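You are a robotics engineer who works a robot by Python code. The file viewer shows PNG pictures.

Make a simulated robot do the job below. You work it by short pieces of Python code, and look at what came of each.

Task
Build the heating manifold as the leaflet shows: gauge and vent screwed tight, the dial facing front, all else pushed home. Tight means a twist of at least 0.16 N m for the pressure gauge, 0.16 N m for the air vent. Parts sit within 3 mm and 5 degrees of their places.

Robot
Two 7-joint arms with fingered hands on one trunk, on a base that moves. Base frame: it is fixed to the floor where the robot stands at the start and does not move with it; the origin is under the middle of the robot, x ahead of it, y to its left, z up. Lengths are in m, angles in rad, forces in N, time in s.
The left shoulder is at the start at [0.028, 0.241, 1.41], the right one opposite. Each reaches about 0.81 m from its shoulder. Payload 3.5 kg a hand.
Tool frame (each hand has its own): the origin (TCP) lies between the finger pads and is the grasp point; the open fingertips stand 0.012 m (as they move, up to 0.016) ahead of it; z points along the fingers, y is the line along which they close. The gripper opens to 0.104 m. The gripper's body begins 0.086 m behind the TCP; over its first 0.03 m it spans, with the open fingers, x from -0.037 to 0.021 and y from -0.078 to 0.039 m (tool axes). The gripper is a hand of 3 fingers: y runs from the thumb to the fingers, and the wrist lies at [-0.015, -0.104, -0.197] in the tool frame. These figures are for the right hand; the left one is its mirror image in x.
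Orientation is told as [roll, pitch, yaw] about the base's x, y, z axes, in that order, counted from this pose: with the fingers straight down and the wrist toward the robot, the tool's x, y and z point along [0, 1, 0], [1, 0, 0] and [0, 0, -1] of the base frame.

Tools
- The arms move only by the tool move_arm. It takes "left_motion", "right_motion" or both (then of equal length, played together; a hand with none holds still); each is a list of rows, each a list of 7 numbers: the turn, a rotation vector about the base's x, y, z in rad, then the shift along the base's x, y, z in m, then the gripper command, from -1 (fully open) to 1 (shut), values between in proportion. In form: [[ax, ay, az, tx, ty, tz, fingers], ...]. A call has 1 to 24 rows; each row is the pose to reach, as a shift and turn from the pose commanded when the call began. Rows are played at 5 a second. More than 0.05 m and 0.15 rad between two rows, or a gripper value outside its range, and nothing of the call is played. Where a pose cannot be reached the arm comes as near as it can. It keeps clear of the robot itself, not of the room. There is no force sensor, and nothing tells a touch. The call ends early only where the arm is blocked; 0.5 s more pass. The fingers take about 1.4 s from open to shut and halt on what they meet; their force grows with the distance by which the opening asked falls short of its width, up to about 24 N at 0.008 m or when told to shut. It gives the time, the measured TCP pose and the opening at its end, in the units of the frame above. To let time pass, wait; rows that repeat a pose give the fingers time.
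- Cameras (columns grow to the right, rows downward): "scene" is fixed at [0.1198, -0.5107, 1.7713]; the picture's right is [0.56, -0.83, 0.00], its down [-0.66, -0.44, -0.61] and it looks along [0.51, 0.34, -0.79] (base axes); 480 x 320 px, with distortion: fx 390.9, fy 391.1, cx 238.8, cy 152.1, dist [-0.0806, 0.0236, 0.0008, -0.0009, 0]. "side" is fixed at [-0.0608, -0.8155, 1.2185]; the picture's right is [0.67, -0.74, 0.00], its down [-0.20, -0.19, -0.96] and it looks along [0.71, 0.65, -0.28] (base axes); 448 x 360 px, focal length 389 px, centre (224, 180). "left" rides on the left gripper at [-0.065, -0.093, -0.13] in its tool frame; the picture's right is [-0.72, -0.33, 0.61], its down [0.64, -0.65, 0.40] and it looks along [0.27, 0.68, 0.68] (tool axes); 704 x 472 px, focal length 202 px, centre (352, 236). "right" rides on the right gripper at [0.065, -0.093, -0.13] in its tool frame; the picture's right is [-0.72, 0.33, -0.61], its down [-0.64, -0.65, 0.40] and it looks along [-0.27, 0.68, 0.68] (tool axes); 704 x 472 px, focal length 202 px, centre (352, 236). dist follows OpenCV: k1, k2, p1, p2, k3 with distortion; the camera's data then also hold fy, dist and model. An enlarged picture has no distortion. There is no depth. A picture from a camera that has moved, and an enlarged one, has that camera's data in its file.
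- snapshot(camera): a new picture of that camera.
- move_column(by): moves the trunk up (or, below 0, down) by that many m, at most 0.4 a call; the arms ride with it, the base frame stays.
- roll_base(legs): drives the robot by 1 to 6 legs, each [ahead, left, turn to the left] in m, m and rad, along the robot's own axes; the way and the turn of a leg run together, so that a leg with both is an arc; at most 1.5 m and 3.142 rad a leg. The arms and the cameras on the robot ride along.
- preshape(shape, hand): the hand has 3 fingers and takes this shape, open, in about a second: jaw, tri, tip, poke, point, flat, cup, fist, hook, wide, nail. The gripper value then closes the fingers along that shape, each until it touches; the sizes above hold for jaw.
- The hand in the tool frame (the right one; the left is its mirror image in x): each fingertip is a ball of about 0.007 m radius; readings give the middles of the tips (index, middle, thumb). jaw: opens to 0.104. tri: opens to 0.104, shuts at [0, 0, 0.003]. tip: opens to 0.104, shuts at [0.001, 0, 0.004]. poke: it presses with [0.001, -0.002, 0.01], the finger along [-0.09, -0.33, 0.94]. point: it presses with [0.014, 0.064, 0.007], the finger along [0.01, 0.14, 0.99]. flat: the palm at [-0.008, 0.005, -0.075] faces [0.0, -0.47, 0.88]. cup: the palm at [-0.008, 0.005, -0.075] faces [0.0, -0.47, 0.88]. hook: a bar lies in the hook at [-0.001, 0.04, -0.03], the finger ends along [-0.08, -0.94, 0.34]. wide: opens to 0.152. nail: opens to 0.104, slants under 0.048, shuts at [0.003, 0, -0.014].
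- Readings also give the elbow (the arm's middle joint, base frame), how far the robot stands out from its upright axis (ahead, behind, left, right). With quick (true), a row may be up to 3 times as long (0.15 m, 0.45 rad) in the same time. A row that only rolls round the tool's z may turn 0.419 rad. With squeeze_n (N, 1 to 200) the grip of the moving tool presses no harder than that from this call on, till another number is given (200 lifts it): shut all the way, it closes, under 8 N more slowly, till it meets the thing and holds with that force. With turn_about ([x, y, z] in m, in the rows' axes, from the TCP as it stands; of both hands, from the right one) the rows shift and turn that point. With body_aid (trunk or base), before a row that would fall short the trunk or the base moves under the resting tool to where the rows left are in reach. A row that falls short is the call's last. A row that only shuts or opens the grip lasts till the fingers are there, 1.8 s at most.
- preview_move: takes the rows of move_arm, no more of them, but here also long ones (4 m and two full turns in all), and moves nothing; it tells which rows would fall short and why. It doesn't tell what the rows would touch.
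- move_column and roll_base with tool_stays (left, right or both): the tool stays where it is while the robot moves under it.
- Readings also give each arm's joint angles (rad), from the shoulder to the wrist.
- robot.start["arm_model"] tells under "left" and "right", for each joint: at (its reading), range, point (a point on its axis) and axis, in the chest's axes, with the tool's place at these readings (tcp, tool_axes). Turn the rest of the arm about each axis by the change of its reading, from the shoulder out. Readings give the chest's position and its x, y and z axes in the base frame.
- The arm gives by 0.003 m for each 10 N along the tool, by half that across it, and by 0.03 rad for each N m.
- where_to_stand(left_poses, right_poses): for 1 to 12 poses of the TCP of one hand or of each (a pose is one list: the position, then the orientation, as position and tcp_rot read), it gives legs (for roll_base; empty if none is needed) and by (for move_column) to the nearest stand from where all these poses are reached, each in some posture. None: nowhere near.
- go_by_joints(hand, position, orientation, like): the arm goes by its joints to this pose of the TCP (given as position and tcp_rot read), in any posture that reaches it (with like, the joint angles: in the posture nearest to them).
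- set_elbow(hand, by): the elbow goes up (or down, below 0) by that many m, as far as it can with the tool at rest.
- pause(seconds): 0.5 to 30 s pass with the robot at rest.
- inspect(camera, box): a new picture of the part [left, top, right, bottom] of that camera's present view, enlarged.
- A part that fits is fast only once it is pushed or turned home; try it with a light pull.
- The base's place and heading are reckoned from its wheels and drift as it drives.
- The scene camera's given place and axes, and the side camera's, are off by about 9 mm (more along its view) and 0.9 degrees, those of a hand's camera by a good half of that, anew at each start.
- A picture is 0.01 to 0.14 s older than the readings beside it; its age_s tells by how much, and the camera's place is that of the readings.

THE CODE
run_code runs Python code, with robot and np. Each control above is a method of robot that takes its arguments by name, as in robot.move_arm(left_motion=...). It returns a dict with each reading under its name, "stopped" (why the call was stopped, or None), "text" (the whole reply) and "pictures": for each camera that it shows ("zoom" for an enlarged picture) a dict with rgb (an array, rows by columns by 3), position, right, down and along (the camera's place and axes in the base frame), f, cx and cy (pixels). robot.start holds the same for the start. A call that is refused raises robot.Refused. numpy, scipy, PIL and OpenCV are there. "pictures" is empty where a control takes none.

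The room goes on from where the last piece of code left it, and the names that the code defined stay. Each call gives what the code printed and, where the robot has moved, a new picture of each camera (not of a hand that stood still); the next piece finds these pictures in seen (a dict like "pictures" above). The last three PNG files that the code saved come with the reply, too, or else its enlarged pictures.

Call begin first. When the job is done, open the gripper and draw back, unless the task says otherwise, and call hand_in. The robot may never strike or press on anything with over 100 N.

Request:
begin()

```text
The code runs in /workdir/runs/start0.
t: 0.0
left_position: [0.5654, 0.0296, 1.2238]
left_tcp_rot: [0.0, 0.0, 0.0]
left_grip_width: 0.1034
left_shape: jaw
left_fingertips: [[-0.0057, 0.0582, 0.0028], [0.0108, 0.0584, 0.0043], [0.0, -0.059, 0.0021]]
left_joint angles: [1.058, -0.014, -0.689, 1.426, 0.237, -1.737, 0.695]
left_elbow: [0.295, 0.2174, 1.275]
right_position: [0.3194, -0.3469, 1.1275]
right_tcp_rot: [0.0, 0.0, 0.002]
right_grip_width: 0.1036
right_shape: jaw
right_fingertips: [[0.0057, 0.0578, 0.0022], [-0.0107, 0.0585, 0.0038], [0.0005, -0.058, 0.002]]
right_joint angles: [-0.127, 1.902, -0.436, 2.503, 0.456, -0.744, 1.538]
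right_elbow: [0.0628, -0.5296, 1.4897]
trunk travel left (down, up): [-0.504, 0.25]
robot x, y, heading: [-0.001, -0.0015, -0.001]
stands out: [0.643, 0.24, 0.304, 0.605]
chest position: [0.0076, 0.0003, 1.4094]
chest axes: [[0.9998, 0.0, -0.0216], [0.0, 1.0, 0.0], [0.0216, 0.0, 0.9998]]
at 0 s; pictures: scene, right, left, side
```

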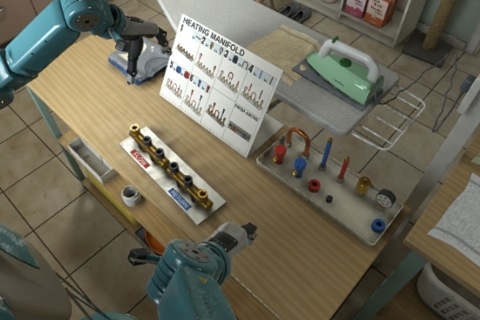

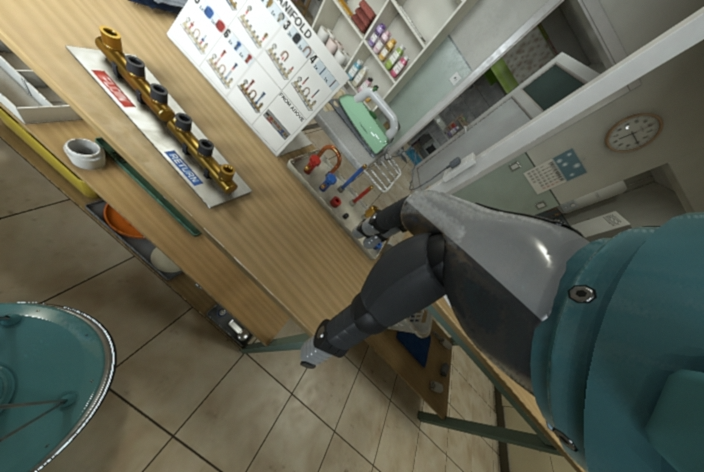

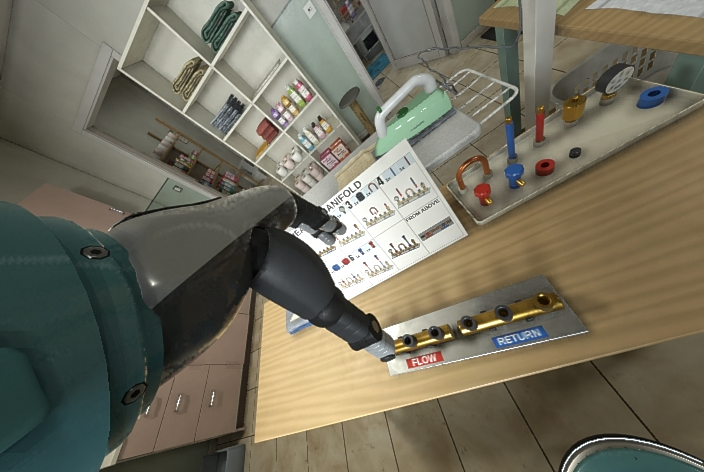

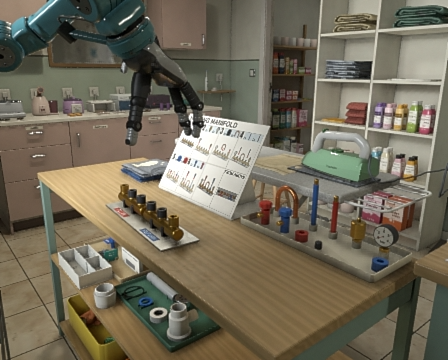

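```python
import json
from PIL import Image
print({k:v for k,v in robot.start.items() if k not in('pictures','text')})
r=robot.inspect(camera='scene',box=[155,10,290,160])
print(r['text'])
p=r['pictures']['zoom']; print({k:v for k,v in p.items() if k!='rgb'}, p['rgb'].shape)
r=robot.inspect(camera='scene',box=[250,115,410,250])
r=robot.inspect(camera='scene',box=[110,115,230,230])
```

```text
{'stopped': None, 't': 0.0, 'left_position': [0.5654, 0.0296, 1.2238], 'left_tcp_rot': [0.0, 0.0, 0.0], 'left_grip_width': 0.1034, 'left_shape': 'jaw', 'left_fingertips': [[-0.0057, 0.0582, 0.0028], [0.0108, 0.0584, 0.0043], [0.0, -0.059, 0.0021]], 'left_joint angles': [1.058, -0.014, -0.689, 1.426, 0.237, -1.737, 0.695], 'left_elbow': [0.295, 0.2174, 1.275], 'right_position': [0.3194, -0.3469, 1.1275], 'right_tcp_rot': [0.0, 0.0, 0.002], 'right_grip_width': 0.1036, 'right_shape': 'jaw', 'right_fingertips': [[0.0057, 0.0578, 0.0022], [-0.0107, 0.0585, 0.0038], [0.0005, -0.058, 0.002]], 'right_joint angles': [-0.127, 1.902, -0.436, 2.503, 0.456, -0.744, 1.538], 'right_elbow': [0.0628, -0.5296, 1.4897], 'trunk travel left (down, up)': [-0.504, 0.25], 'robot x, y, heading': [-0.001, -0.0015, -0.001], 'stands out': [0.643, 0.24, 0.304, 0.605], 'chest position': [0.0076, 0.0003, 1.4094], 'chest axes': [[0.9998, 0.0, -0.0216], [0.0, 1.0, 0.0], [0.0216, 0.0, 0.9998]], 'arm_model': {'left': {'at': [1.05784, -0.01396, -0.68906, 1.42524, 0.23754, -1.73625, 0.69429], 'range': [[-1.15192, 2.96706], [-0.40143, 2.56563], [-2.56563, 2.56563], [0.03491, 2.51327], [-2.86234, 2.86234], [-2.00713, 2.00713], [-3.00197, 3.00197]], 'point': [[0.02, 0.1735, 0.0], [0.02, 0.2405, 0.0], [0.0988, 0.2393, -0.0444], [0.2934, 0.2181, -0.1286], [0.3606, 0.1641, -0.092], [0.454, 0.0446, 0.0213], [0.4881, 0.0446,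 -0.0219]], 'axis': [[0.0, -1.0, 0.0], [0.4908, 0.0, 0.8713], [-0.8712, 0.0139, 0.4907], [-0.3214, -0.7717, -0.5487], [-0.4936, 0.6311, -0.5984], [-0.5025, -0.7685, -0.396], [-0.6188, -0.0001, 0.7855]], 'slides': [False, False, False, False, False, False, False], 'tcp': [0.5627, 0.0295, -0.1737], 'tool_axes': [[-0.0001, 1.0, 0.0], [0.9998, 0.0001, 0.0215], [0.0215, 0.0, -0.9998]]}, 'right': {'at': [-0.12811, 1.90154, -0.43633, 2.50245, 0.45623, -0.74368, 1.53711], 'range': [[-1.15192, 2.96706], [-0.40143, 2.56563], [-2.56563, 2.56563], [0.03491, 2.51327], [-2.86234, 2.86234], [-2.00713, 2.00713], [-3.00197, 3.00197]], 'point': [[0.02, -0.1735, 0.0], [0.02, -0.2405, 0.0], [0.0238, -0.3261, 0.0291], [0.0569, -0.5297, 0.0824], [0.1192, -0.4888, 0.0259], [0.2087, -0.3606, -0.0809], [0.2427, -0.3605, -0.1241]], 'axis': [[0.0, -1.0, 0.0], [-0.9918, 0.0, 0.1278], [0.0415, -0.9458, 0.3221], [0.5287, 0.2944, 0.7961], [0.4724, 0.6772, -0.5641], [0.7853, -0.0328, 0.6183], [0.6186, 0.0008, -0.7857]], 'slides': [False, False, False, False, False, False, False], 'tcp': [0.3172, -0.3453, -0.2759], 'tool_axes': [[-0.0012, 1.0, 0.0], [0.9998, 0.0012, 0.0212], [0.0212, 0.0001, -0.9998]]}}}
2.10 times; it has an f, cx and cy of its own
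{'position': array([ 0.1198, -0.5107,  1.7713]), 'right': array([ 0.5616, -0.8274,  0.    ]), 'down': array([-0.6553, -0.4448, -0.6105]), 'along': array([ 0.5051,  0.3429, -0.792 ]), 'f': 822.7, 'cx': 274.7, 'cy': 303.3, 'age_s': 0.039} (320, 480, 3)
at 0 s; pictures: 002_zoom.png, 003_zoom.png, 004_zoom.png
```

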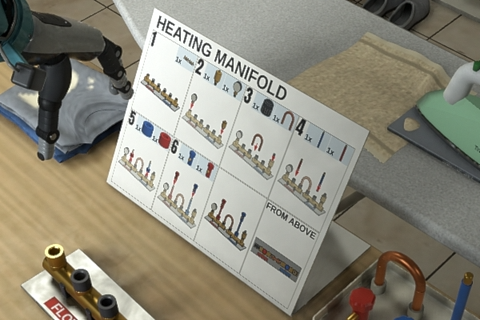

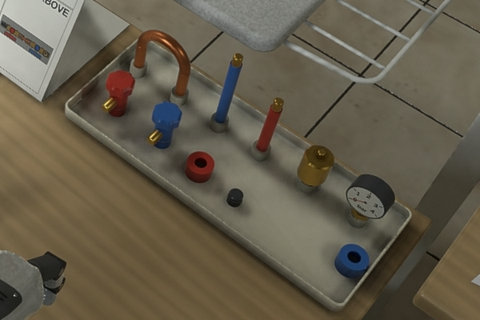

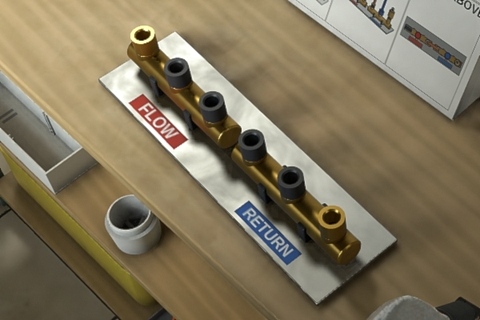

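```python
def zoom(cam,box,name=None,scale=2):
    r=robot.inspect(camera=cam,box=[int(b) for b in box])
    p=r['pictures']['zoom']
    if name:
        im=Image.fromarray(p['rgb']); im=im.resize((im.width*scale,im.height*scale),Image.LANCZOS); im.save(name)
    return p
z1=zoom('scene',[165,20,240,80],'a.png')
z2=zoom('scene',[210,45,285,120],'b.png')
z3=zoom('scene',[158,65,233,130],'c.png')
```

```text
at 0 s; pictures: a.png, b.png, c.png
```

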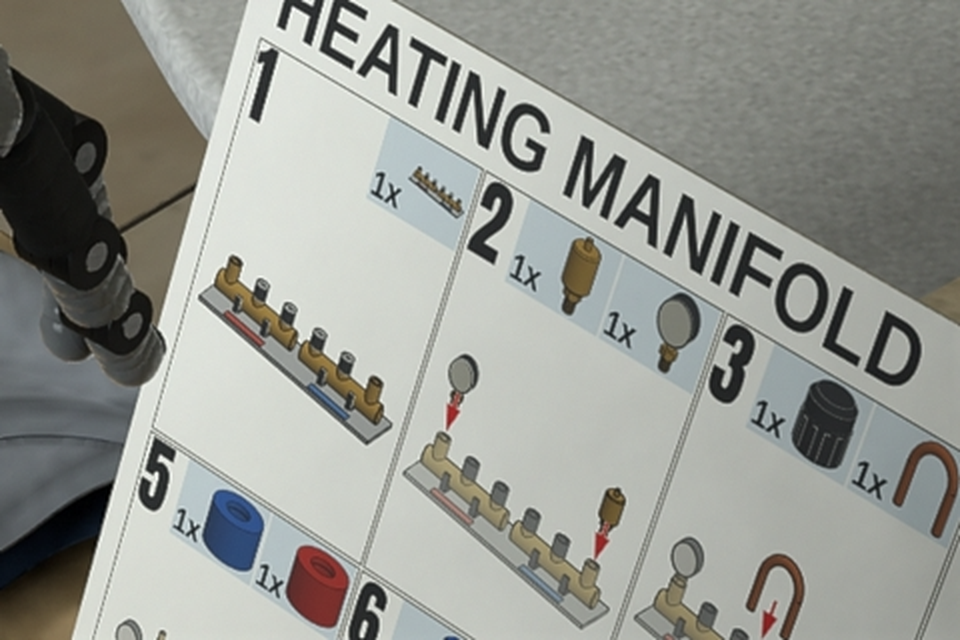

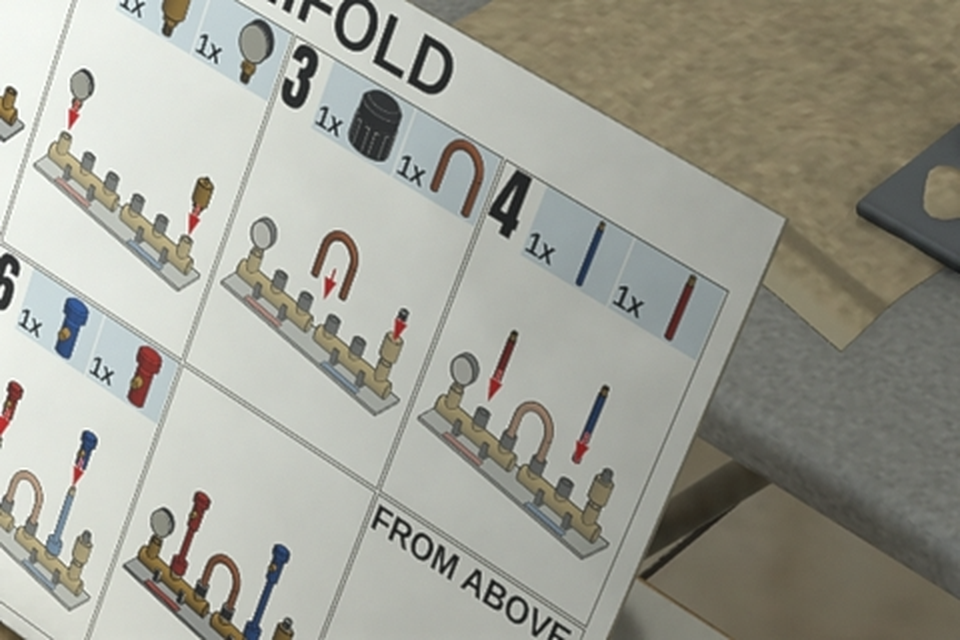

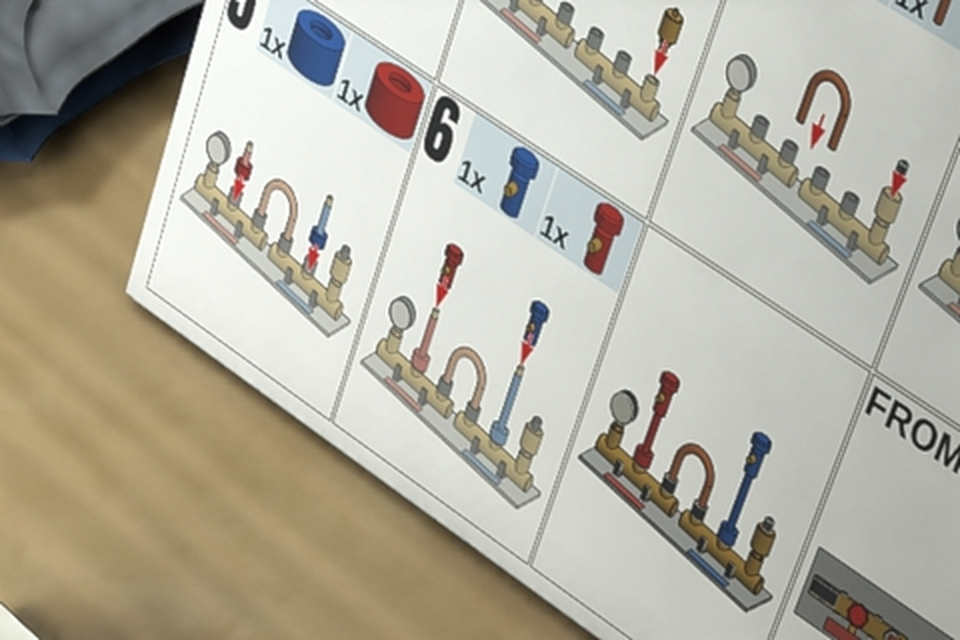

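```python
z1=zoom('scene',[200,95,250,145],'a.png')
z2=zoom('scene',[220,105,270,155],'b.png')
z3=zoom('side',[185,165,245,215],'c.png')
```

```text
at 0 s; pictures: a.png, b.png, c.png
```

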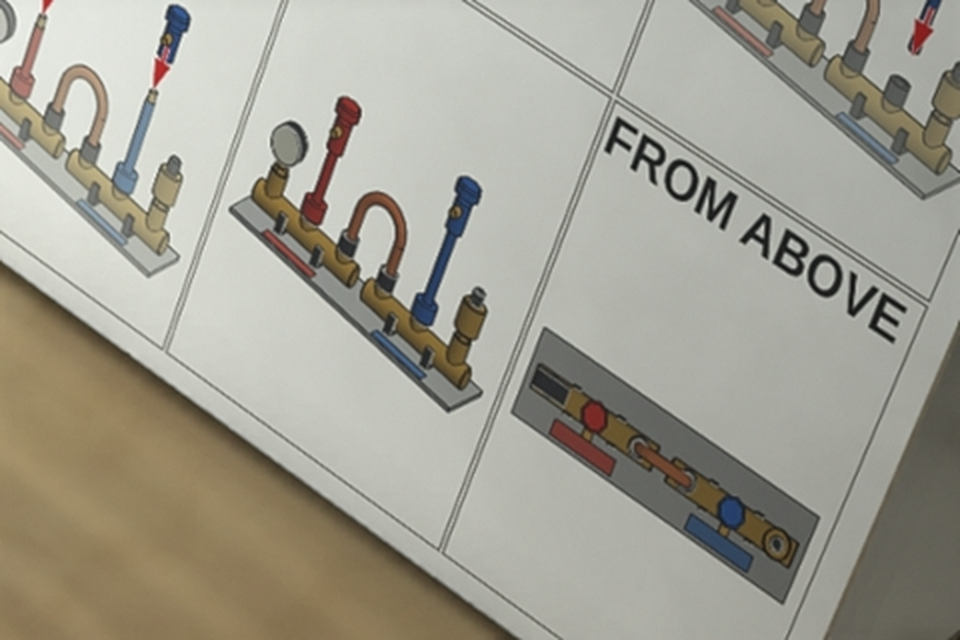

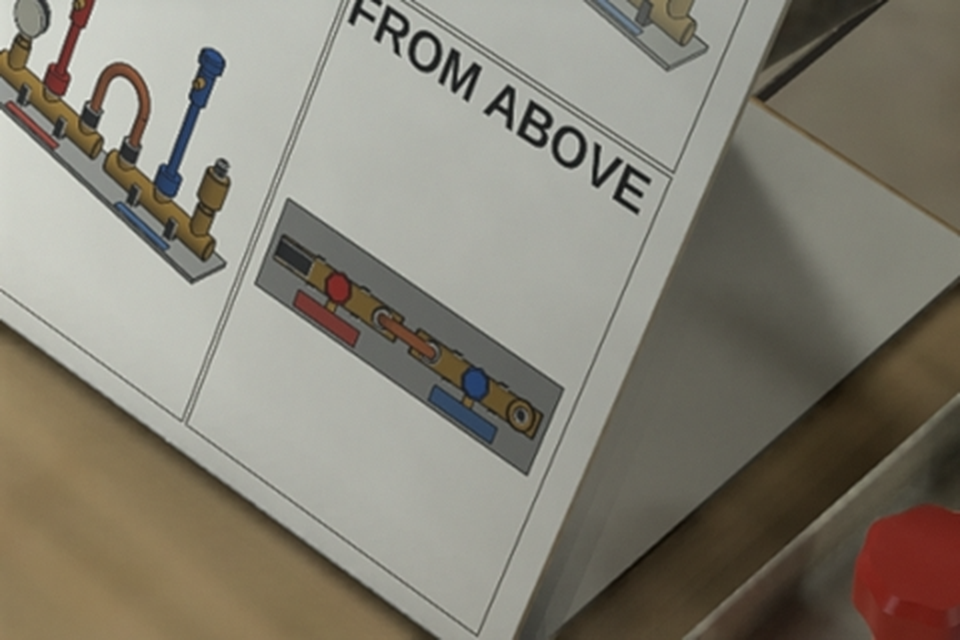

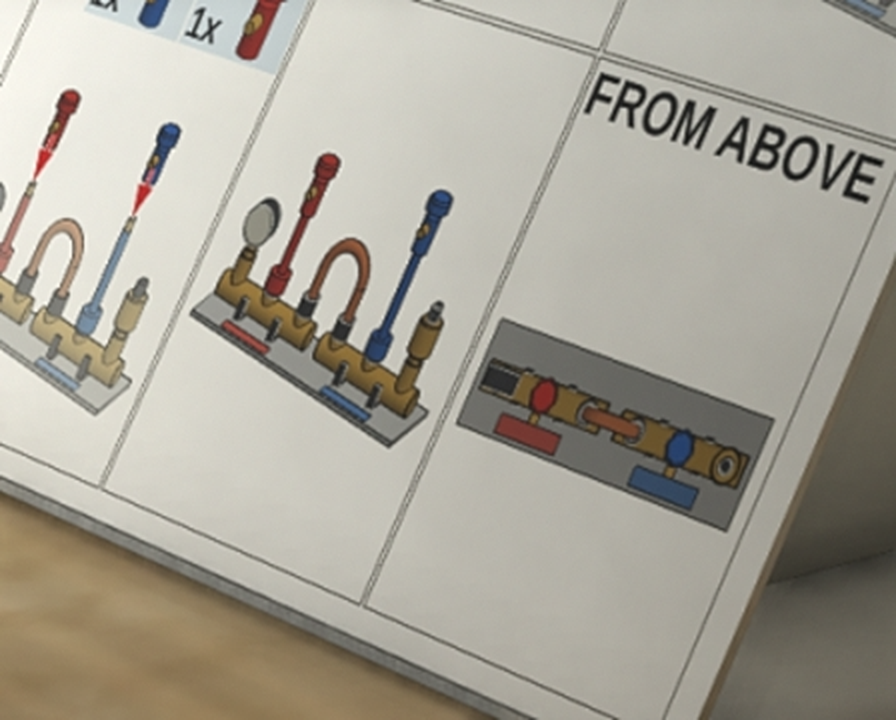

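```python
z1=zoom('side',[245,170,335,260],'a.png')
z2=zoom('side',[320,185,410,285],'b.png')
z3=zoom('side',[100,170,205,260],'c.png')
```

```text
at 0 s; pictures: a.png, b.png, c.png
```

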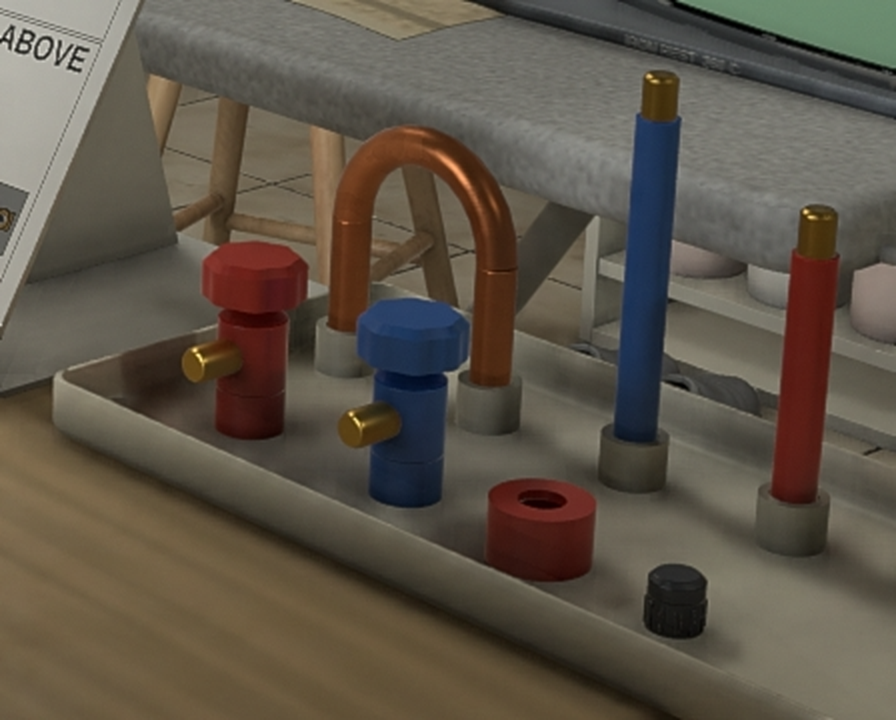

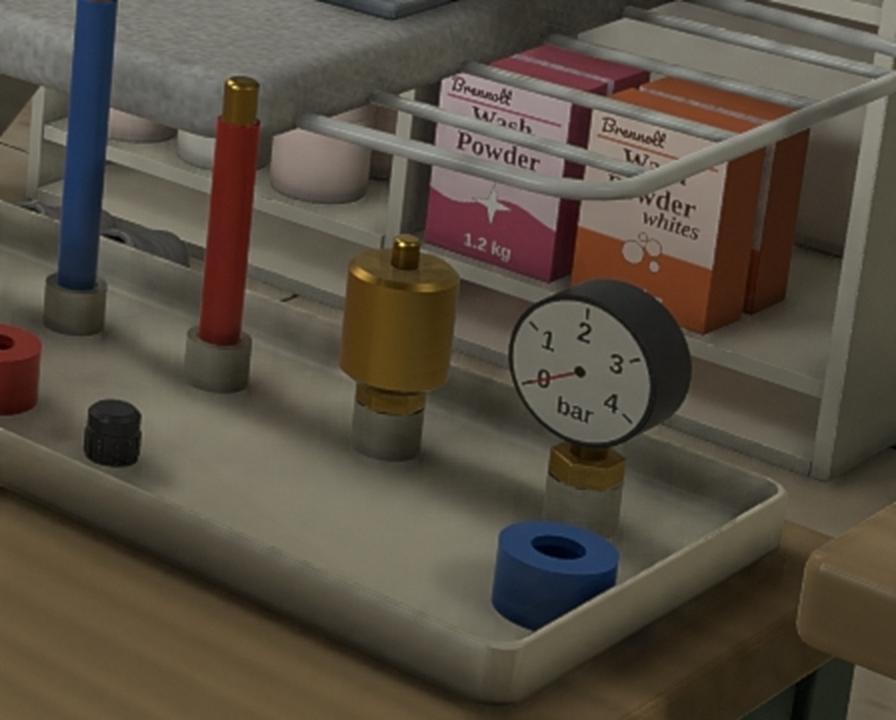

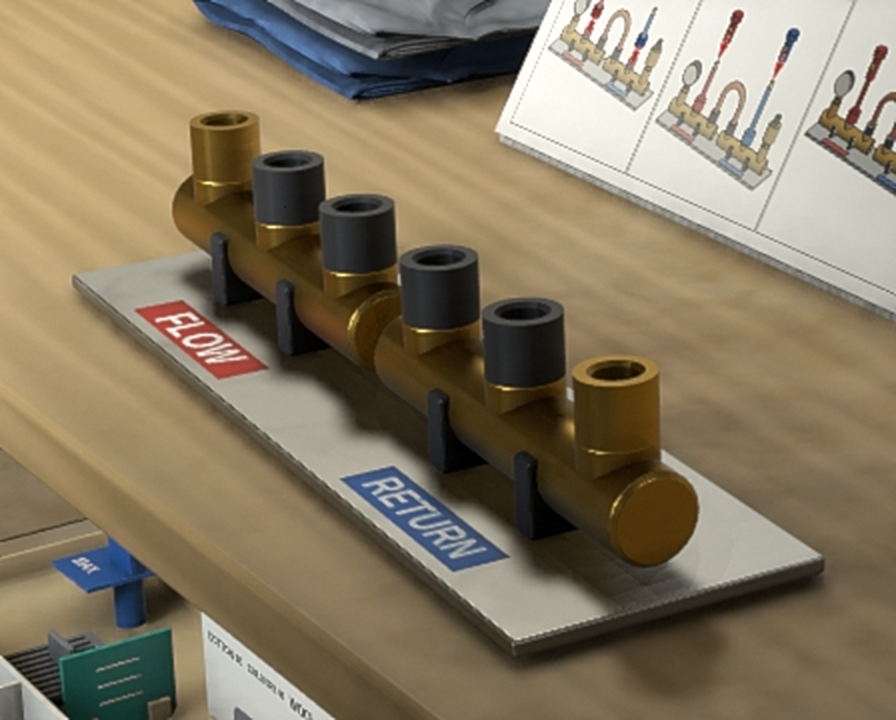

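```python
import cv2
from scipy.spatial.transform import Rotation as Rot
from scipy.optimize import least_squares
def ray(p,u,v,s=1):
    # u,v in a picture enlarged s times (pixel-edge convention)
    u=u/s; v=v/s
    d=p['along']+p['right']*(u-p['cx'])/p['f']+p['down']*(v-p['cy'])/p.get('fy',p['f'])
    return np.array(p['position']),d/np.linalg.norm(d)
def proj(p,X,s=1):
    X=np.asarray(X,float)-p['position']
    z=X@p['along']
    return np.stack([(X@p['right'])/z*p['f']+p['cx'],(X@p['down'])/z*p.get('fy',p['f'])+p['cy']],-1)*s
def tri(rays):
    A=np.zeros((3,3));b=np.zeros(3)
    for o,d in rays:
        M=np.eye(3)-np.outer(d,d);A+=M;b+=M@o
    X=np.linalg.solve(A,b)
    return X,[float(np.linalg.norm(np.cross(X-o,d))) for o,d in rays]
np.set_printoptions(precision=4,suppress=True,linewidth=150)
sideA,sideB,sideC=z1,z2,z3
scT=zoom('scene',[250,115,410,250]); scM=zoom('scene',[110,115,230,230])
ports_side=[(225,119),(289,159),(358,204),(440,257),(524,311),(617,371)]
ports_sc=[(143,35),(177,68),(212,102),(251,140),(291,177),(333,217)]
for a,b in zip(ports_side,ports_sc):
    print(tri([ray(sideC,*a,2),ray(scM,*b)]))
for n,pp,a,b in [('redvalve',sideA,(255,255),(120,80)),('bluevalve',sideA,(413,314),(167,113)),('Utop',sideA,(418,130),(160,32)),('bluepipe',sideA,(661,76),(238,57)),('redpipe',sideA,(819,211),(278,101)),('redcollar',sideA,(542,498),(201,162)),('cap',sideA,(677,574),(235,194)),('vent',sideB,(406,240),(321,151)),('gauge',sideB,(580,372),(365,202)),('bluecollar',sideB,(558,546),(354,257))]:
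    print(n,tri([ray(pp,*a,2),ray(scT,*b)]))
print('plate',tri([ray(sideC,513,643,2),ray(scM,317,302)]),tri([ray(sideC,824,560,2),ray(scM,397,240)]),tri([ray(sideC,73,275,2),ray(scM,99,79)]))
```

```text
(array([0.5942, 0.2019, 0.8661]), [0.0017905822459510616, 0.0017905822459513448])
(array([0.5795, 0.1377, 0.8668]), [0.0019166593081981866, 0.001916659308198066])
(array([0.5657, 0.0755, 0.8662]), [0.001977909843323339, 0.001977909843323244])
(array([0.5514, 0.0097, 0.8653]), [0.0017317760240792984, 0.0017317760240795467])
(array([ 0.5384, -0.0527,  0.8648]), [0.00238138527575602, 0.002381385275756063])
(array([ 0.5245, -0.1161,  0.8647]), [0.0027863752244723003, 0.0027863752244722956])
redvalve (array([ 0.7801, -0.2094,  0.8586]), [0.0014024831131945338, 0.001402483113194573])
bluevalve (array([ 0.7676, -0.2839,  0.8587]), [0.001713489984172247, 0.001713489984172214])
Utop (array([ 0.8552, -0.2236,  0.89  ]), [0.0002980725826093783, 0.0002980725826093477])
bluepipe (array([ 0.8323, -0.3335,  0.9368]), [0.0014847551300204728, 0.0014847551300200938])
redpipe (array([ 0.8238, -0.3964,  0.9061]), [0.0012955372891023736, 0.0012955372891022426])
redcollar (array([ 0.7558, -0.344 ,  0.8144]), [0.00240023128223269, 0.0024002312822324996])
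cap (array([ 0.7409, -0.3999,  0.8104]), [0.0015060775980815034, 0.001506077598081352])
vent (array([ 0.8153, -0.4645,  0.8674]), [0.0017548758203565634, 0.001754875820356745])
gauge (array([ 0.792 , -0.5343,  0.8479]), [0.0018470415528791188, 0.0018470415528793352])
bluecollar (array([ 0.7394, -0.5518,  0.8134]), [0.0021088530333334605, 0.0021088530333335832])
plate (array([ 0.4655, -0.1347,  0.7997]), [0.0032382654793796, 0.0032382654793799075]) (array([ 0.5695, -0.1596,  0.7989]), [0.002377946484029763, 0.0023779464840299708]) (array([0.5493, 0.2474, 0.8022]), [0.0021966922572399334, 0.0021966922572398827])
at 0 s; pictures: 014_zoom.png, 015_zoom.png
```

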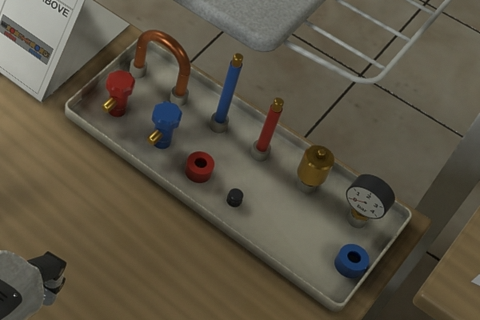

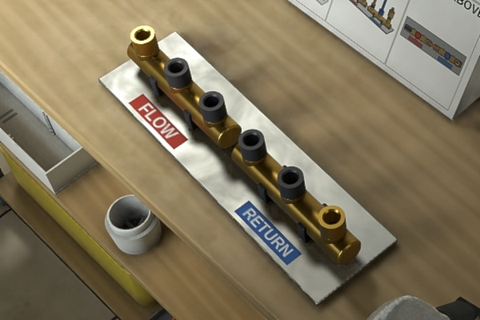

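```python
import time
S0=robot.start['pictures']
def onz(p,u,v,z,s=1):
    o,d=ray(p,u,v,s); return o+d*(z-o[2])/d[2]
print('edge',onz(S0['side'],40,178,0.795),onz(S0['side'],262,355,0.795),onz(S0['side'],405,285,0.795))
print('edge sc',onz(S0['scene'],20,82,0.795),onz(S0['scene'],230,275,0.795))
for a,b in [((183,14),(203,116)),((281,124),(270,127)),((247,158),(232,219)),((159,95),(158,186))]:
    print('leaflet',tri([ray(S0['scene'],*a),ray(S0['side'],*b)]))
yaw=-0.215
ps=[[0.78,-0.21,0.85,0,0,yaw],[0.855,-0.224,0.88,0,0,yaw],[0.832,-0.333,0.9,0,0,yaw],[0.815,-0.465,0.85,0,0,yaw],[0.80,-0.535,0.85,0,0,yaw],[0.74,-0.55,0.805,0,0,yaw],[0.594,0.2,0.92,0,0,yaw],[0.5245,-0.116,0.92,0,0,yaw],[0.58,0.137,1.05,0,0,yaw],[0.538,-0.05,1.08,0,0,yaw]]
r=robot.where_to_stand(right_poses=ps);print(r['text'])
r=robot.where_to_stand(right_poses=ps[:6]);print(r['text'])
r=robot.where_to_stand(right_poses=ps[6:]);print(r['text'])
```

```text
edge [0.5506 0.7408 0.795 ] [ 0.3476 -0.5221  0.795 ] [ 0.7043 -0.6156  0.795 ]
edge sc [0.5606 0.7562 0.795 ] [ 0.4041 -0.2906  0.795 ]
leaflet (array([0.9665, 0.2576, 1.0425]), [0.02123311227118343, 0.021233112271183803])
leaflet (array([ 0.6967, -0.2565,  1.0796]), [0.013794491472391085, 0.013794491472391231])
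leaflet (array([ 0.7356, -0.1222,  0.7967]), [0.001070425962294318, 0.0010704259622939382])
leaflet (array([0.7891, 0.2862, 0.8013]), [0.0018013914686511483, 0.0018013914686515536])
legs: [[0.075, -0.15, 0.0], [0.0, 0.0, 0.524]]
by: -0.4
legs: [[0.225, -0.075, 0.0]]
by: -0.3
legs: [[0.15, 0.15, 0.0]]
by: -0.1
at 0 s; pictures: scene, side
```

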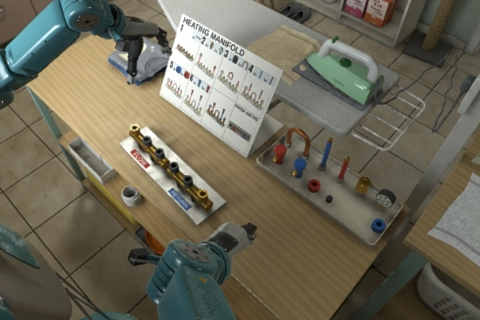

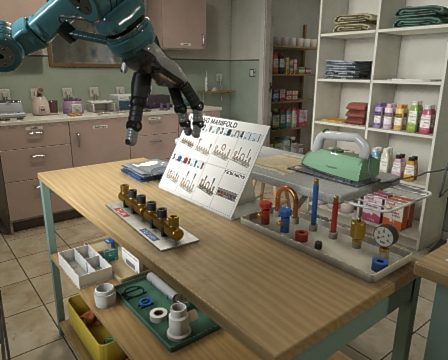

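```python
print(tri([ray(S0['scene'],284,69),ray(S0['side'],270,127)]))
def brief(r):
    for k in ['stopped','t','left_position','left_tcp_rot','left_grip_width','right_position','right_tcp_rot','right_grip_width','right_joint angles','left_joint angles','right_elbow','left_elbow','chest position','chest axes','robot x, y, heading','stands out','trunk travel left (down, up)']:
        if k in r: print(k,r[k])
r=robot.move_column(by=-0.2,tool_stays='both'); print(r['text'])
```

```text
(array([ 0.8905, -0.137 ,  1.0499]), [0.0022058802540315674, 0.0022058802540314334])
t: 0.9
left_position: [0.5661, 0.0285, 1.2249]
left_tcp_rot: [0.0, 0.0, 0.0]
left_grip_width: 0.1034
left_shape: jaw
left_fingertips: [[-0.0057, 0.0582, 0.0028], [0.0108, 0.0584, 0.0043], [0.0, -0.059, 0.0021]]
left_joint angles: [1.073, -0.017, -0.684, 1.429, 0.243, -1.752, 0.691]
left_elbow: [0.3012, 0.2157, 1.2733]
right_position: [0.3199, -0.3455, 1.1275]
right_tcp_rot: [0.0, 0.0, 0.002]
right_grip_width: 0.1036
right_shape: jaw
right_fingertips: [[0.0057, 0.0578, 0.0022], [-0.0107, 0.0585, 0.0038], [0.0005, -0.058, 0.002]]
right_joint angles: [-0.103, 1.934, -0.445, 2.512, 0.475, -0.726, 1.546]
right_elbow: [0.0669, -0.5285, 1.4962]
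right hand out of reach, approached as far as the arm can: row 1
trunk travel left (down, up): [-0.497, 0.258]
robot x, y, heading: [-0.001, -0.0015, -0.001]
stands out: [0.642, 0.24, 0.304, 0.602]
chest position: [0.0086, 0.0003, 1.4033]
chest axes: [[0.9997, 0.0, -0.0234], [0.0, 1.0, 0.0], [0.0234, 0.0, 0.9997]]
at 1 s; pictures: scene, side
```

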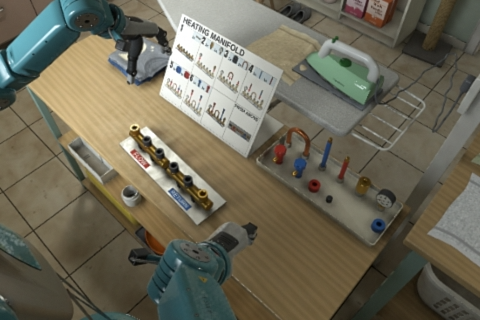

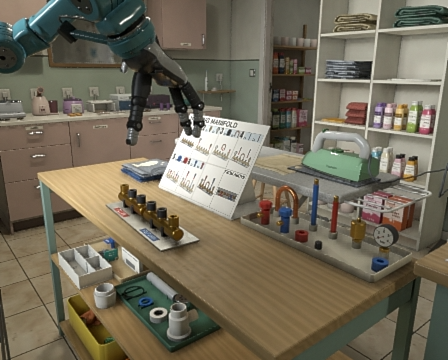

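```python
R0=np.array([[0,1,0],[1,0,0],[0,0,-1.]]).T
def rpy2R(rpy): return Rot.from_euler('xyz',rpy).as_matrix()@R0
def R2rpy(R): return Rot.from_matrix(R@R0.T).as_euler('xyz')
ST={'r':r}
GRIP={'left':-1.0,'right':-1.0}
def upd(r):
    if 'right_position' in r: ST['r']=r
    return r
def pose(h):
    r=ST['r']; return np.array(r[h+'_position']),rpy2R(r[h+'_tcp_rot'])
def flags(r):
    out=[]
    for l in r['text'].split('\n'):
        k=l.split(':')[0]
        if k not in r: out.append(l)
    return out
def mkrows(dp,rv,g,step=0.04,astep=0.12,n=None,g0=None):
    dp=np.array(dp,float);rv=np.array(rv,float)
    if n is None: n=max(1,int(np.ceil(max(np.linalg.norm(dp)/step,np.linalg.norm(rv)/astep)-1e-9)))
    return [[*map(float,rv*i/n),*map(float,dp*i/n),float(g)] for i in range(1,n+1)],n
def rel(h,dp=(0,0,0),rv=(0,0,0),g=None,step=0.04,astep=0.12,quiet=False,**kw):
    if g is not None: GRIP[h]=g
    dp=np.array(dp,float);rv=np.array(rv,float)
    rows,n=mkrows(dp,rv,GRIP[h],step,astep)
    k=int(np.ceil(n/24))
    for j in range(k):
        rows,_=mkrows(dp/k,rv/k,GRIP[h],step,astep)
        r=upd(robot.move_arm(**{h+'_motion':rows},**kw))
        f=flags(r)
        if f or r['stopped']:
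            print('!!',f,r['stopped']); ST['bad']=True; break
    else: ST['bad']=False
    if not quiet: print(h,r[h+'_position'],r[h+'_tcp_rot'],r[h+'_grip_width'],'t',r['t'])
    return r
def goto(h,p=None,R=None,yaw=None,**kw):
    p0,Rc=pose(h)
    if yaw is not None: R=rpy2R([0,0,yaw])
    if R is None: R=Rc
    if p is None: p=p0
    return rel(h,np.array(p)-p0,Rot.from_matrix(R@Rc.T).as_rotvec(),**kw)
goto('right',[0.50,-0.40,1.14])
r=upd(robot.move_column(by=-0.2,tool_stays='both')); print(r['text'])
```

```text
right [0.4995, -0.4008, 1.1401] [0.002, 0.002, 0.002] 0.1036 t 2.4
t: 3.7
left_position: [0.5659, 0.0285, 1.2246]
left_tcp_rot: [0.0, 0.0, 0.0]
left_grip_width: 0.1034
left_shape: jaw
left_fingertips: [[-0.0057, 0.0582, 0.0028], [0.0108, 0.0584, 0.0043], [0.0, -0.059, 0.0021]]
left_joint angles: [1.148, -0.035, -0.654, 1.433, 0.262, -1.826, 0.679]
left_elbow: [0.3125, 0.2119, 1.2546]
right_position: [0.5004, -0.4011, 1.1412]
right_tcp_rot: [0.0, 0.0, 0.002]
right_grip_width: 0.1036
right_shape: jaw
right_fingertips: [[0.0057, 0.0578, 0.0022], [-0.0107, 0.0585, 0.0038], [0.0005, -0.058, 0.002]]
right_joint angles: [-0.623, 2.525, -0.093, 1.808, 1.274, -0.065, 1.248]
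right_elbow: [0.2053, -0.4171, 1.5443]
right hand out of reach, approached as far as the arm can: row 1
trunk travel left (down, up): [-0.459, 0.295]
robot x, y, heading: [-0.001, -0.0015, -0.001]
stands out: [0.642, 0.24, 0.302, 0.486]
chest position: [0.0119, 0.001, 1.3678]
chest axes: [[0.9994, 0.0, -0.0343], [0.0, 1.0, 0.0002], [0.0343, -0.0002, 0.9994]]
at 4 s; pictures: scene, right, side
```

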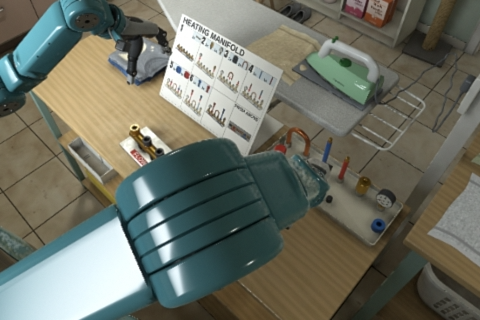

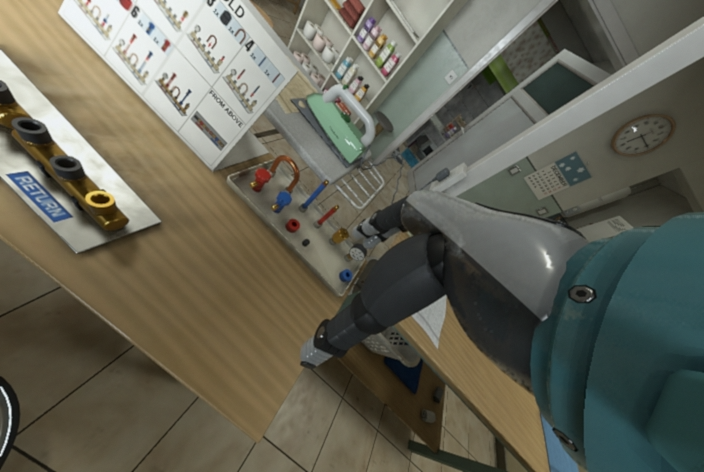

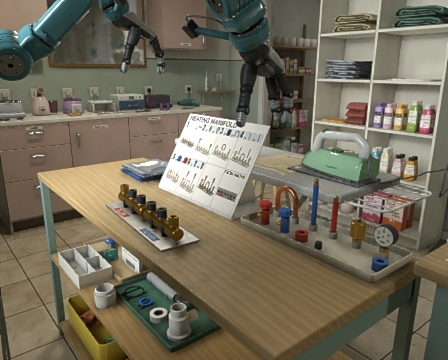

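```python
AM=robot.start['arm_model']
def rodr(a,t):
    K=np.array([[0,-a[2],a[1]],[a[2],0,-a[0]],[-a[1],a[0],0]]);return np.eye(3)+np.sin(t)*K+(1-np.cos(t))*K@K
MD={h:dict(at=np.array(AM[h]['at']),rng=np.array(AM[h]['range']),pt=np.array(AM[h]['point']),ax=np.array([np.array(a)/np.linalg.norm(a) for a in AM[h]['axis']]),tcp=np.array(AM[h]['tcp']),R=np.array(AM[h]['tool_axes']).T) for h in AM}
def fk(h,q,full=False):
    m=MD[h];R=np.eye(3);t=np.zeros(3);P=[];A=[]
    for i in range(7):
        P.append(R@m['pt'][i]+t);A.append(R@m['ax'][i])
        Ri=rodr(m['ax'][i],q[i]-m['at'][i]);ti=m['pt'][i]-Ri@m['pt'][i]
        t=R@ti+t;R=R@Ri
    if full: return R@m['tcp']+t,R@m['R'],np.array(P),np.array(A)
    return R@m['tcp']+t,R@m['R']
def chest(r=None):
    r=r or ST['r'];return np.array(r['chest position']),np.array(r['chest axes']).T
for h in ['left','right']:
    c,C=chest();p,R=fk(h,ST['r'][h+'_joint angles']);print(c+C@p,R2rpy(C@R),ST['r'][h+'_position'])
def ik(h,p,R,q0,ch=None,iters=60,margin=0.05,center=0.0):
    c,C=ch or chest();p=C.T@(np.array(p)-c);R=C.T@R;m=MD[h];q=np.array(q0,float)
    lo=m['rng'][:,0]+margin;hi=m['rng'][:,1]-margin;mid=(lo+hi)/2;hw=(hi-lo)/2
    for it in range(iters):
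        pp,RR,P,A=fk(h,q,True)
        e=np.r_[p-pp,0.3*Rot.from_matrix(R@RR.T).as_rotvec()]
        if np.linalg.norm(e)<1e-4 and (center==0 or it>iters*0.6): break
        J=np.vstack([np.cross(A,pp-P).T,0.3*A.T])
        for _ in range(2):
            Jp=J.T@np.linalg.inv(J@J.T+1e-4*np.eye(6));dq=Jp@e
            if center and it<iters*0.6: dq+=(np.eye(7)-np.linalg.pinv(J)@J)@(-center*((q-mid)/hw)**5)
            blk=((q<=lo)&(dq<0))|((q>=hi)&(dq>0))
            if not blk.any(): break
            J[:,blk]=0
        s=np.abs(dq).max()
        if s>0.4: dq*=0.4/s
        q=np.clip(q+dq,lo,hi)
    pp,RR,P,A=fk(h,q,True)
    e=np.r_[p-pp,0.3*Rot.from_matrix(R@RR.T).as_rotvec()]
    return q,np.linalg.norm(e),c+C@P[3]
m=MD['right'];print(np.linalg.norm(m['pt'][3]-m['pt'][1]),np.linalg.norm(m['pt'][5]-m['pt'][3]),m['R'].T@(m['pt'][5]-m['tcp']),m['R'].T@(m['pt'][6]-m['tcp']),m['R'].T@m['ax'][6])
r=robot.preview_move(right_motion=[[0,0,0,0.2,0,-0.25,-1]]);print(r['text'])
```

```text
[0.5658 0.0308 1.224 ] [-0.0002  0.002   0.0009] [0.5659, 0.0285, 1.2246]
[ 0.4992 -0.4002  1.1412] [ 0.0004 -0.0002  0.0007] [0.5004, -0.4011, 1.1412]
0.30296536105634253 0.2798301985133127 [-0.0152 -0.1044 -0.1973] [-0.0151 -0.0713 -0.1534] [0.0001 0.6018 0.7987]
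right hand would fall short: row 1 (row 1: joint 1 at its end (1 is at the shoulder); short by 0.19 m and 0.0 rad; the last pose is in reach with the trunk moved by -0.25 m; with body_aid the robot looks for a place from which the rows are in reach)
right fingertips at the last pose, as now bent (base frame): [[0.757, -0.395, 0.888], [0.758, -0.412, 0.887], [0.64, -0.401, 0.889]]
at 4 s; pictures: scene, side
```

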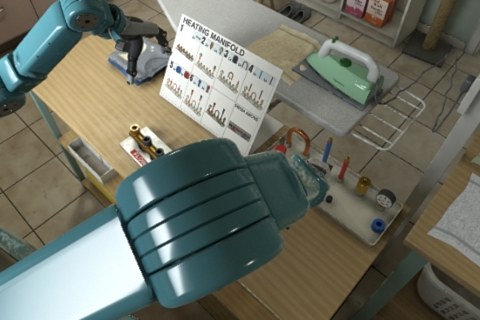

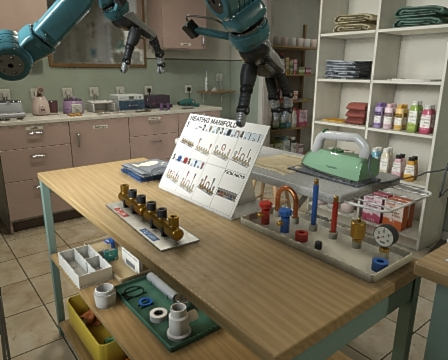

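```python
r=upd(robot.set_elbow(hand='right',by=-0.15)); print(flags(r)); print(r['right_joint angles'],r['right_elbow'])
goto('left',[0.48,0.40,1.18])
r=upd(robot.move_column(by=-0.1)); print(r['text'])
```

```text
[]
[-1.049, 1.885, 0.906, 1.813, 1.255, -0.801, 0.702] [0.1427, -0.5205, 1.4017]
left [0.4807, 0.4001, 1.1808] [-0.001, 0.0, -0.002] 0.1034 t 8.1
t: 9.9
left_position: [0.4807, 0.4018, 1.0815]
left_tcp_rot: [0.0, -0.002, 0.0]
left_grip_width: 0.1034
left_shape: jaw
left_fingertips: [[-0.0057, 0.0582, 0.0028], [0.0108, 0.0584, 0.0043], [0.0, -0.059, 0.0021]]
left_joint angles: [0.572, 1.089, -0.147, 1.967, 1.007, -1.485, 0.417]
left_elbow: [0.1457, 0.5029, 1.1491]
right_position: [0.4994, -0.4002, 1.0421]
right_tcp_rot: [0.0, 0.0, 0.0]
right_grip_width: 0.1036
right_shape: jaw
right_fingertips: [[0.0057, 0.0578, 0.0022], [-0.0107, 0.0585, 0.0038], [0.0005, -0.058, 0.002]]
right_joint angles: [-0.634, 1.974, 0.417, 1.887, 1.271, -0.639, 0.82]
right_elbow: [0.1544, -0.5147, 1.3448]
trunk travel left (down, up): [-0.359, 0.395]
robot x, y, heading: [-0.0011, -0.0015, -0.001]
stands out: [0.575, 0.24, 0.581, 0.587]
chest position: [0.0304, 0.0001, 1.265]
chest axes: [[0.9964, 0.0, -0.0842], [0.0, 1.0, -0.0001], [0.0842, 0.0001, 0.9964]]
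at 10 s; pictures: scene, right, left, side
```

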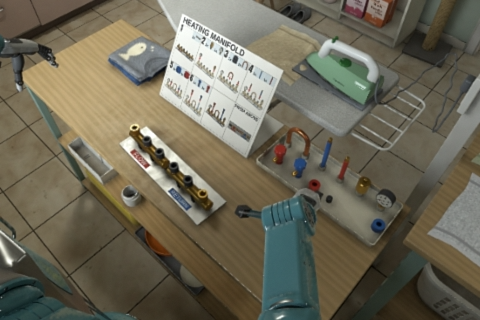

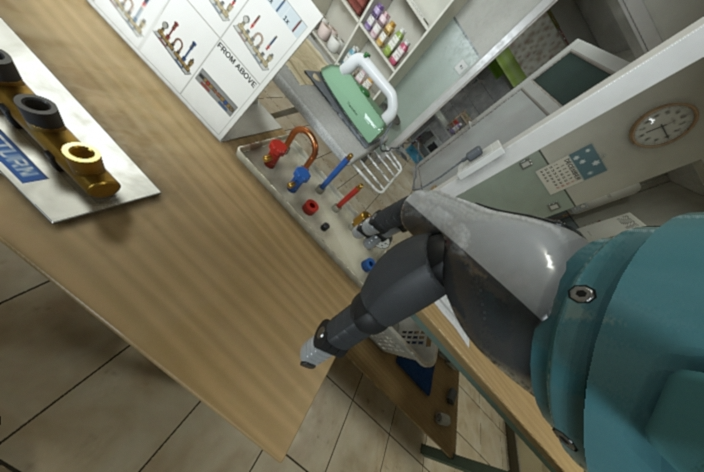

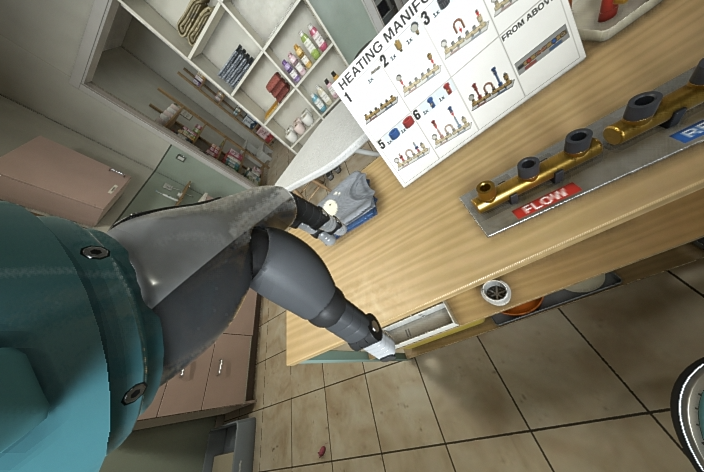

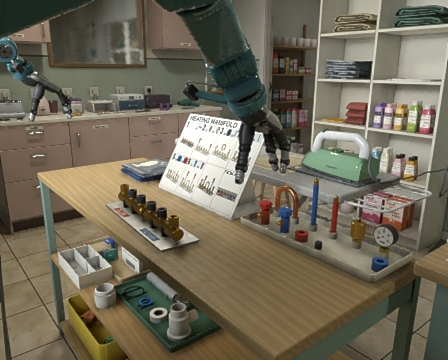

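```python
CH=[(1.4094,0.0076,0.0216),(1.3678,0.0119,0.0343),(1.265,0.0304,0.0842)]
for i in range(3):
    r=upd(robot.move_column(by=-0.06,tool_stays='both')); print(flags(r),r['chest position'],r['chest axes'],r['right_joint angles'],r['left_joint angles'],r['trunk travel left (down, up)'])
    CH.append((r['chest position'][2],r['chest position'][0],r['chest axes'][2][0]))
    if flags(r): break
print(r['text'])
```

```text
[] [0.0458, -0.0009, 1.2066] [[0.9919, 0.0, -0.1271], [0.0, 1.0, 0.0], [0.1271, 0.0, 0.9919]] [-0.358, 1.908, 0.401, 1.944, 1.414, -0.822, 0.686] [0.773, 1.124, -0.134, 1.993, 1.11, -1.637, 0.438] [-0.299, 0.455]
[] [0.0666, -0.0012, 1.1448] [[0.9834, 0.0, -0.1815], [0.0, 1.0, 0.0], [0.1815, 0.0, 0.9834]] [-0.113, 1.855, 0.445, 1.969, 1.529, -1.031, 0.597] [1.052, 1.126, -0.155, 1.984, 1.201, -1.819, 0.454] [-0.239, 0.515]
[] [0.0888, -0.0005, 1.0859] [[0.9702, 0.0, -0.2423], [0.0, 1.0, 0.0], [0.2423, 0.0, 0.9702]] [0.07, 1.84, 0.531, 1.955, 1.632, -1.218, 0.545] [1.363, 1.091, -0.195, 1.939, 1.26, -2.007, 0.461] [-0.179, 0.575]
t: 15.1
left_position: [0.4799, 0.4007, 1.0792]
left_tcp_rot: [0.0, 0.0, 0.0]
left_grip_width: 0.1034
left_shape: jaw
left_fingertips: [[-0.0057, 0.0582, 0.0028], [0.0108, 0.0584, 0.0043], [0.0, -0.059, 0.0021]]
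left_joint angles: [1.363, 1.091, -0.195, 1.939, 1.26, -2.007, 0.461]
left_elbow: [0.2482, 0.5054, 1.0466]
right_position: [0.4997, -0.4007, 1.0425]
right_tcp_rot: [0.0, 0.0, 0.002]
right_grip_width: 0.1036
right_shape: jaw
right_fingertips: [[0.0057, 0.0578, 0.0022], [-0.0107, 0.0585, 0.0038], [0.0005, -0.058, 0.002]]
right_joint angles: [0.07, 1.84, 0.531, 1.955, 1.632, -1.218, 0.545]
right_elbow: [0.1466, -0.5286, 1.1713]
trunk travel left (down, up): [-0.179, 0.575]
robot x, y, heading: [-0.001, -0.0015, -0.001]
stands out: [0.576, 0.24, 0.58, 0.598]
chest position: [0.0888, -0.0005, 1.0859]
chest axes: [[0.9702, 0.0, -0.2423], [0.0, 1.0, 0.0], [0.2423, 0.0, 0.9702]]
at 15 s; pictures: scene, side
```

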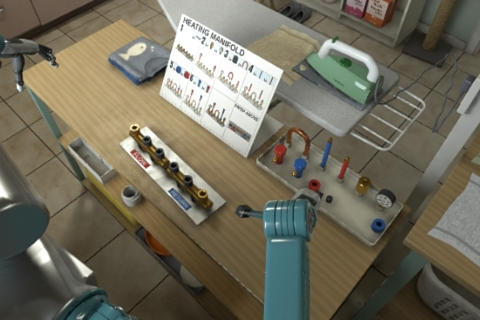

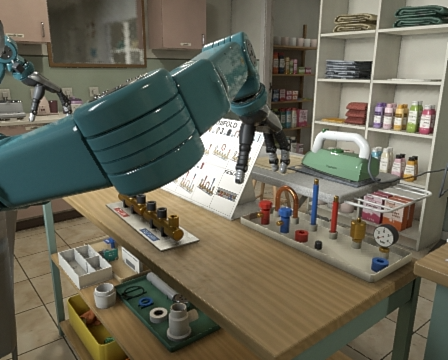

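```python
for z in [0.15,0.25,0.35,0.45]:
    print(z,[onz(S0['right'],u,v,z)[:2] for u,v in [(30,303),(80,315),(110,345),(114,375),(95,420),(60,462)]])
    print(z,[onz(S0['left'],u,v,z)[:2] for u,v in [(562,465),(580,440),(620,436),(690,445)]])
print('leg',onz(S0['right'],245,349,0.5),onz(S0['right'],310,340,0.0))
zoom('side',[20,160,260,360],'a.png')
p=robot.snapshot(camera='left')['pictures']['left'];Image.fromarray(p['rgb']).save('b.png')
```

```text
0.15 [array([0.1931, 0.1328]), array([0.2184, 0.0205]), array([ 0.1853, -0.111 ]), array([ 0.1268, -0.1879]), array([ 0.0281, -0.2408]), array([-0.0587, -0.2492])]
0.15 [array([0.203 , 0.1317]), array([0.2388, 0.034 ]), array([ 0.2199, -0.069 ]), array([ 0.1667, -0.1908])]
0.25 [array([0.196 , 0.0955]), array([ 0.2191, -0.0067]), array([ 0.1889, -0.1263]), array([ 0.1357, -0.1963]), array([ 0.0459, -0.2444]), array([-0.033, -0.252])]
0.25 [array([0.2254, 0.1178]), array([0.2583, 0.0283]), array([ 0.241 , -0.0661]), array([ 0.1922, -0.1778])]
0.35 [array([0.1989, 0.0582]), array([ 0.2197, -0.0338]), array([ 0.1926, -0.1415]), array([ 0.1446, -0.2046]), array([ 0.0638, -0.2479]), array([-0.0073, -0.2548])]
0.35 [array([0.2479, 0.104 ]), array([0.2778, 0.0226]), array([ 0.262 , -0.0633]), array([ 0.2176, -0.1649])]
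0.45 [array([0.2019, 0.0209]), array([ 0.2204, -0.061 ]), array([ 0.1962, -0.1568]), array([ 0.1536, -0.2129]), array([ 0.0816, -0.2515]), array([ 0.0184, -0.2575])]
0.45 [array([0.2704, 0.0902]), array([0.2973, 0.0169]), array([ 0.2831, -0.0605]), array([ 0.2431, -0.1519])]
leg [ 0.3151 -0.4309  0.5   ] [ 0.5719 -0.8357  0.    ]
at 15 s; pictures: a.png, b.png
```

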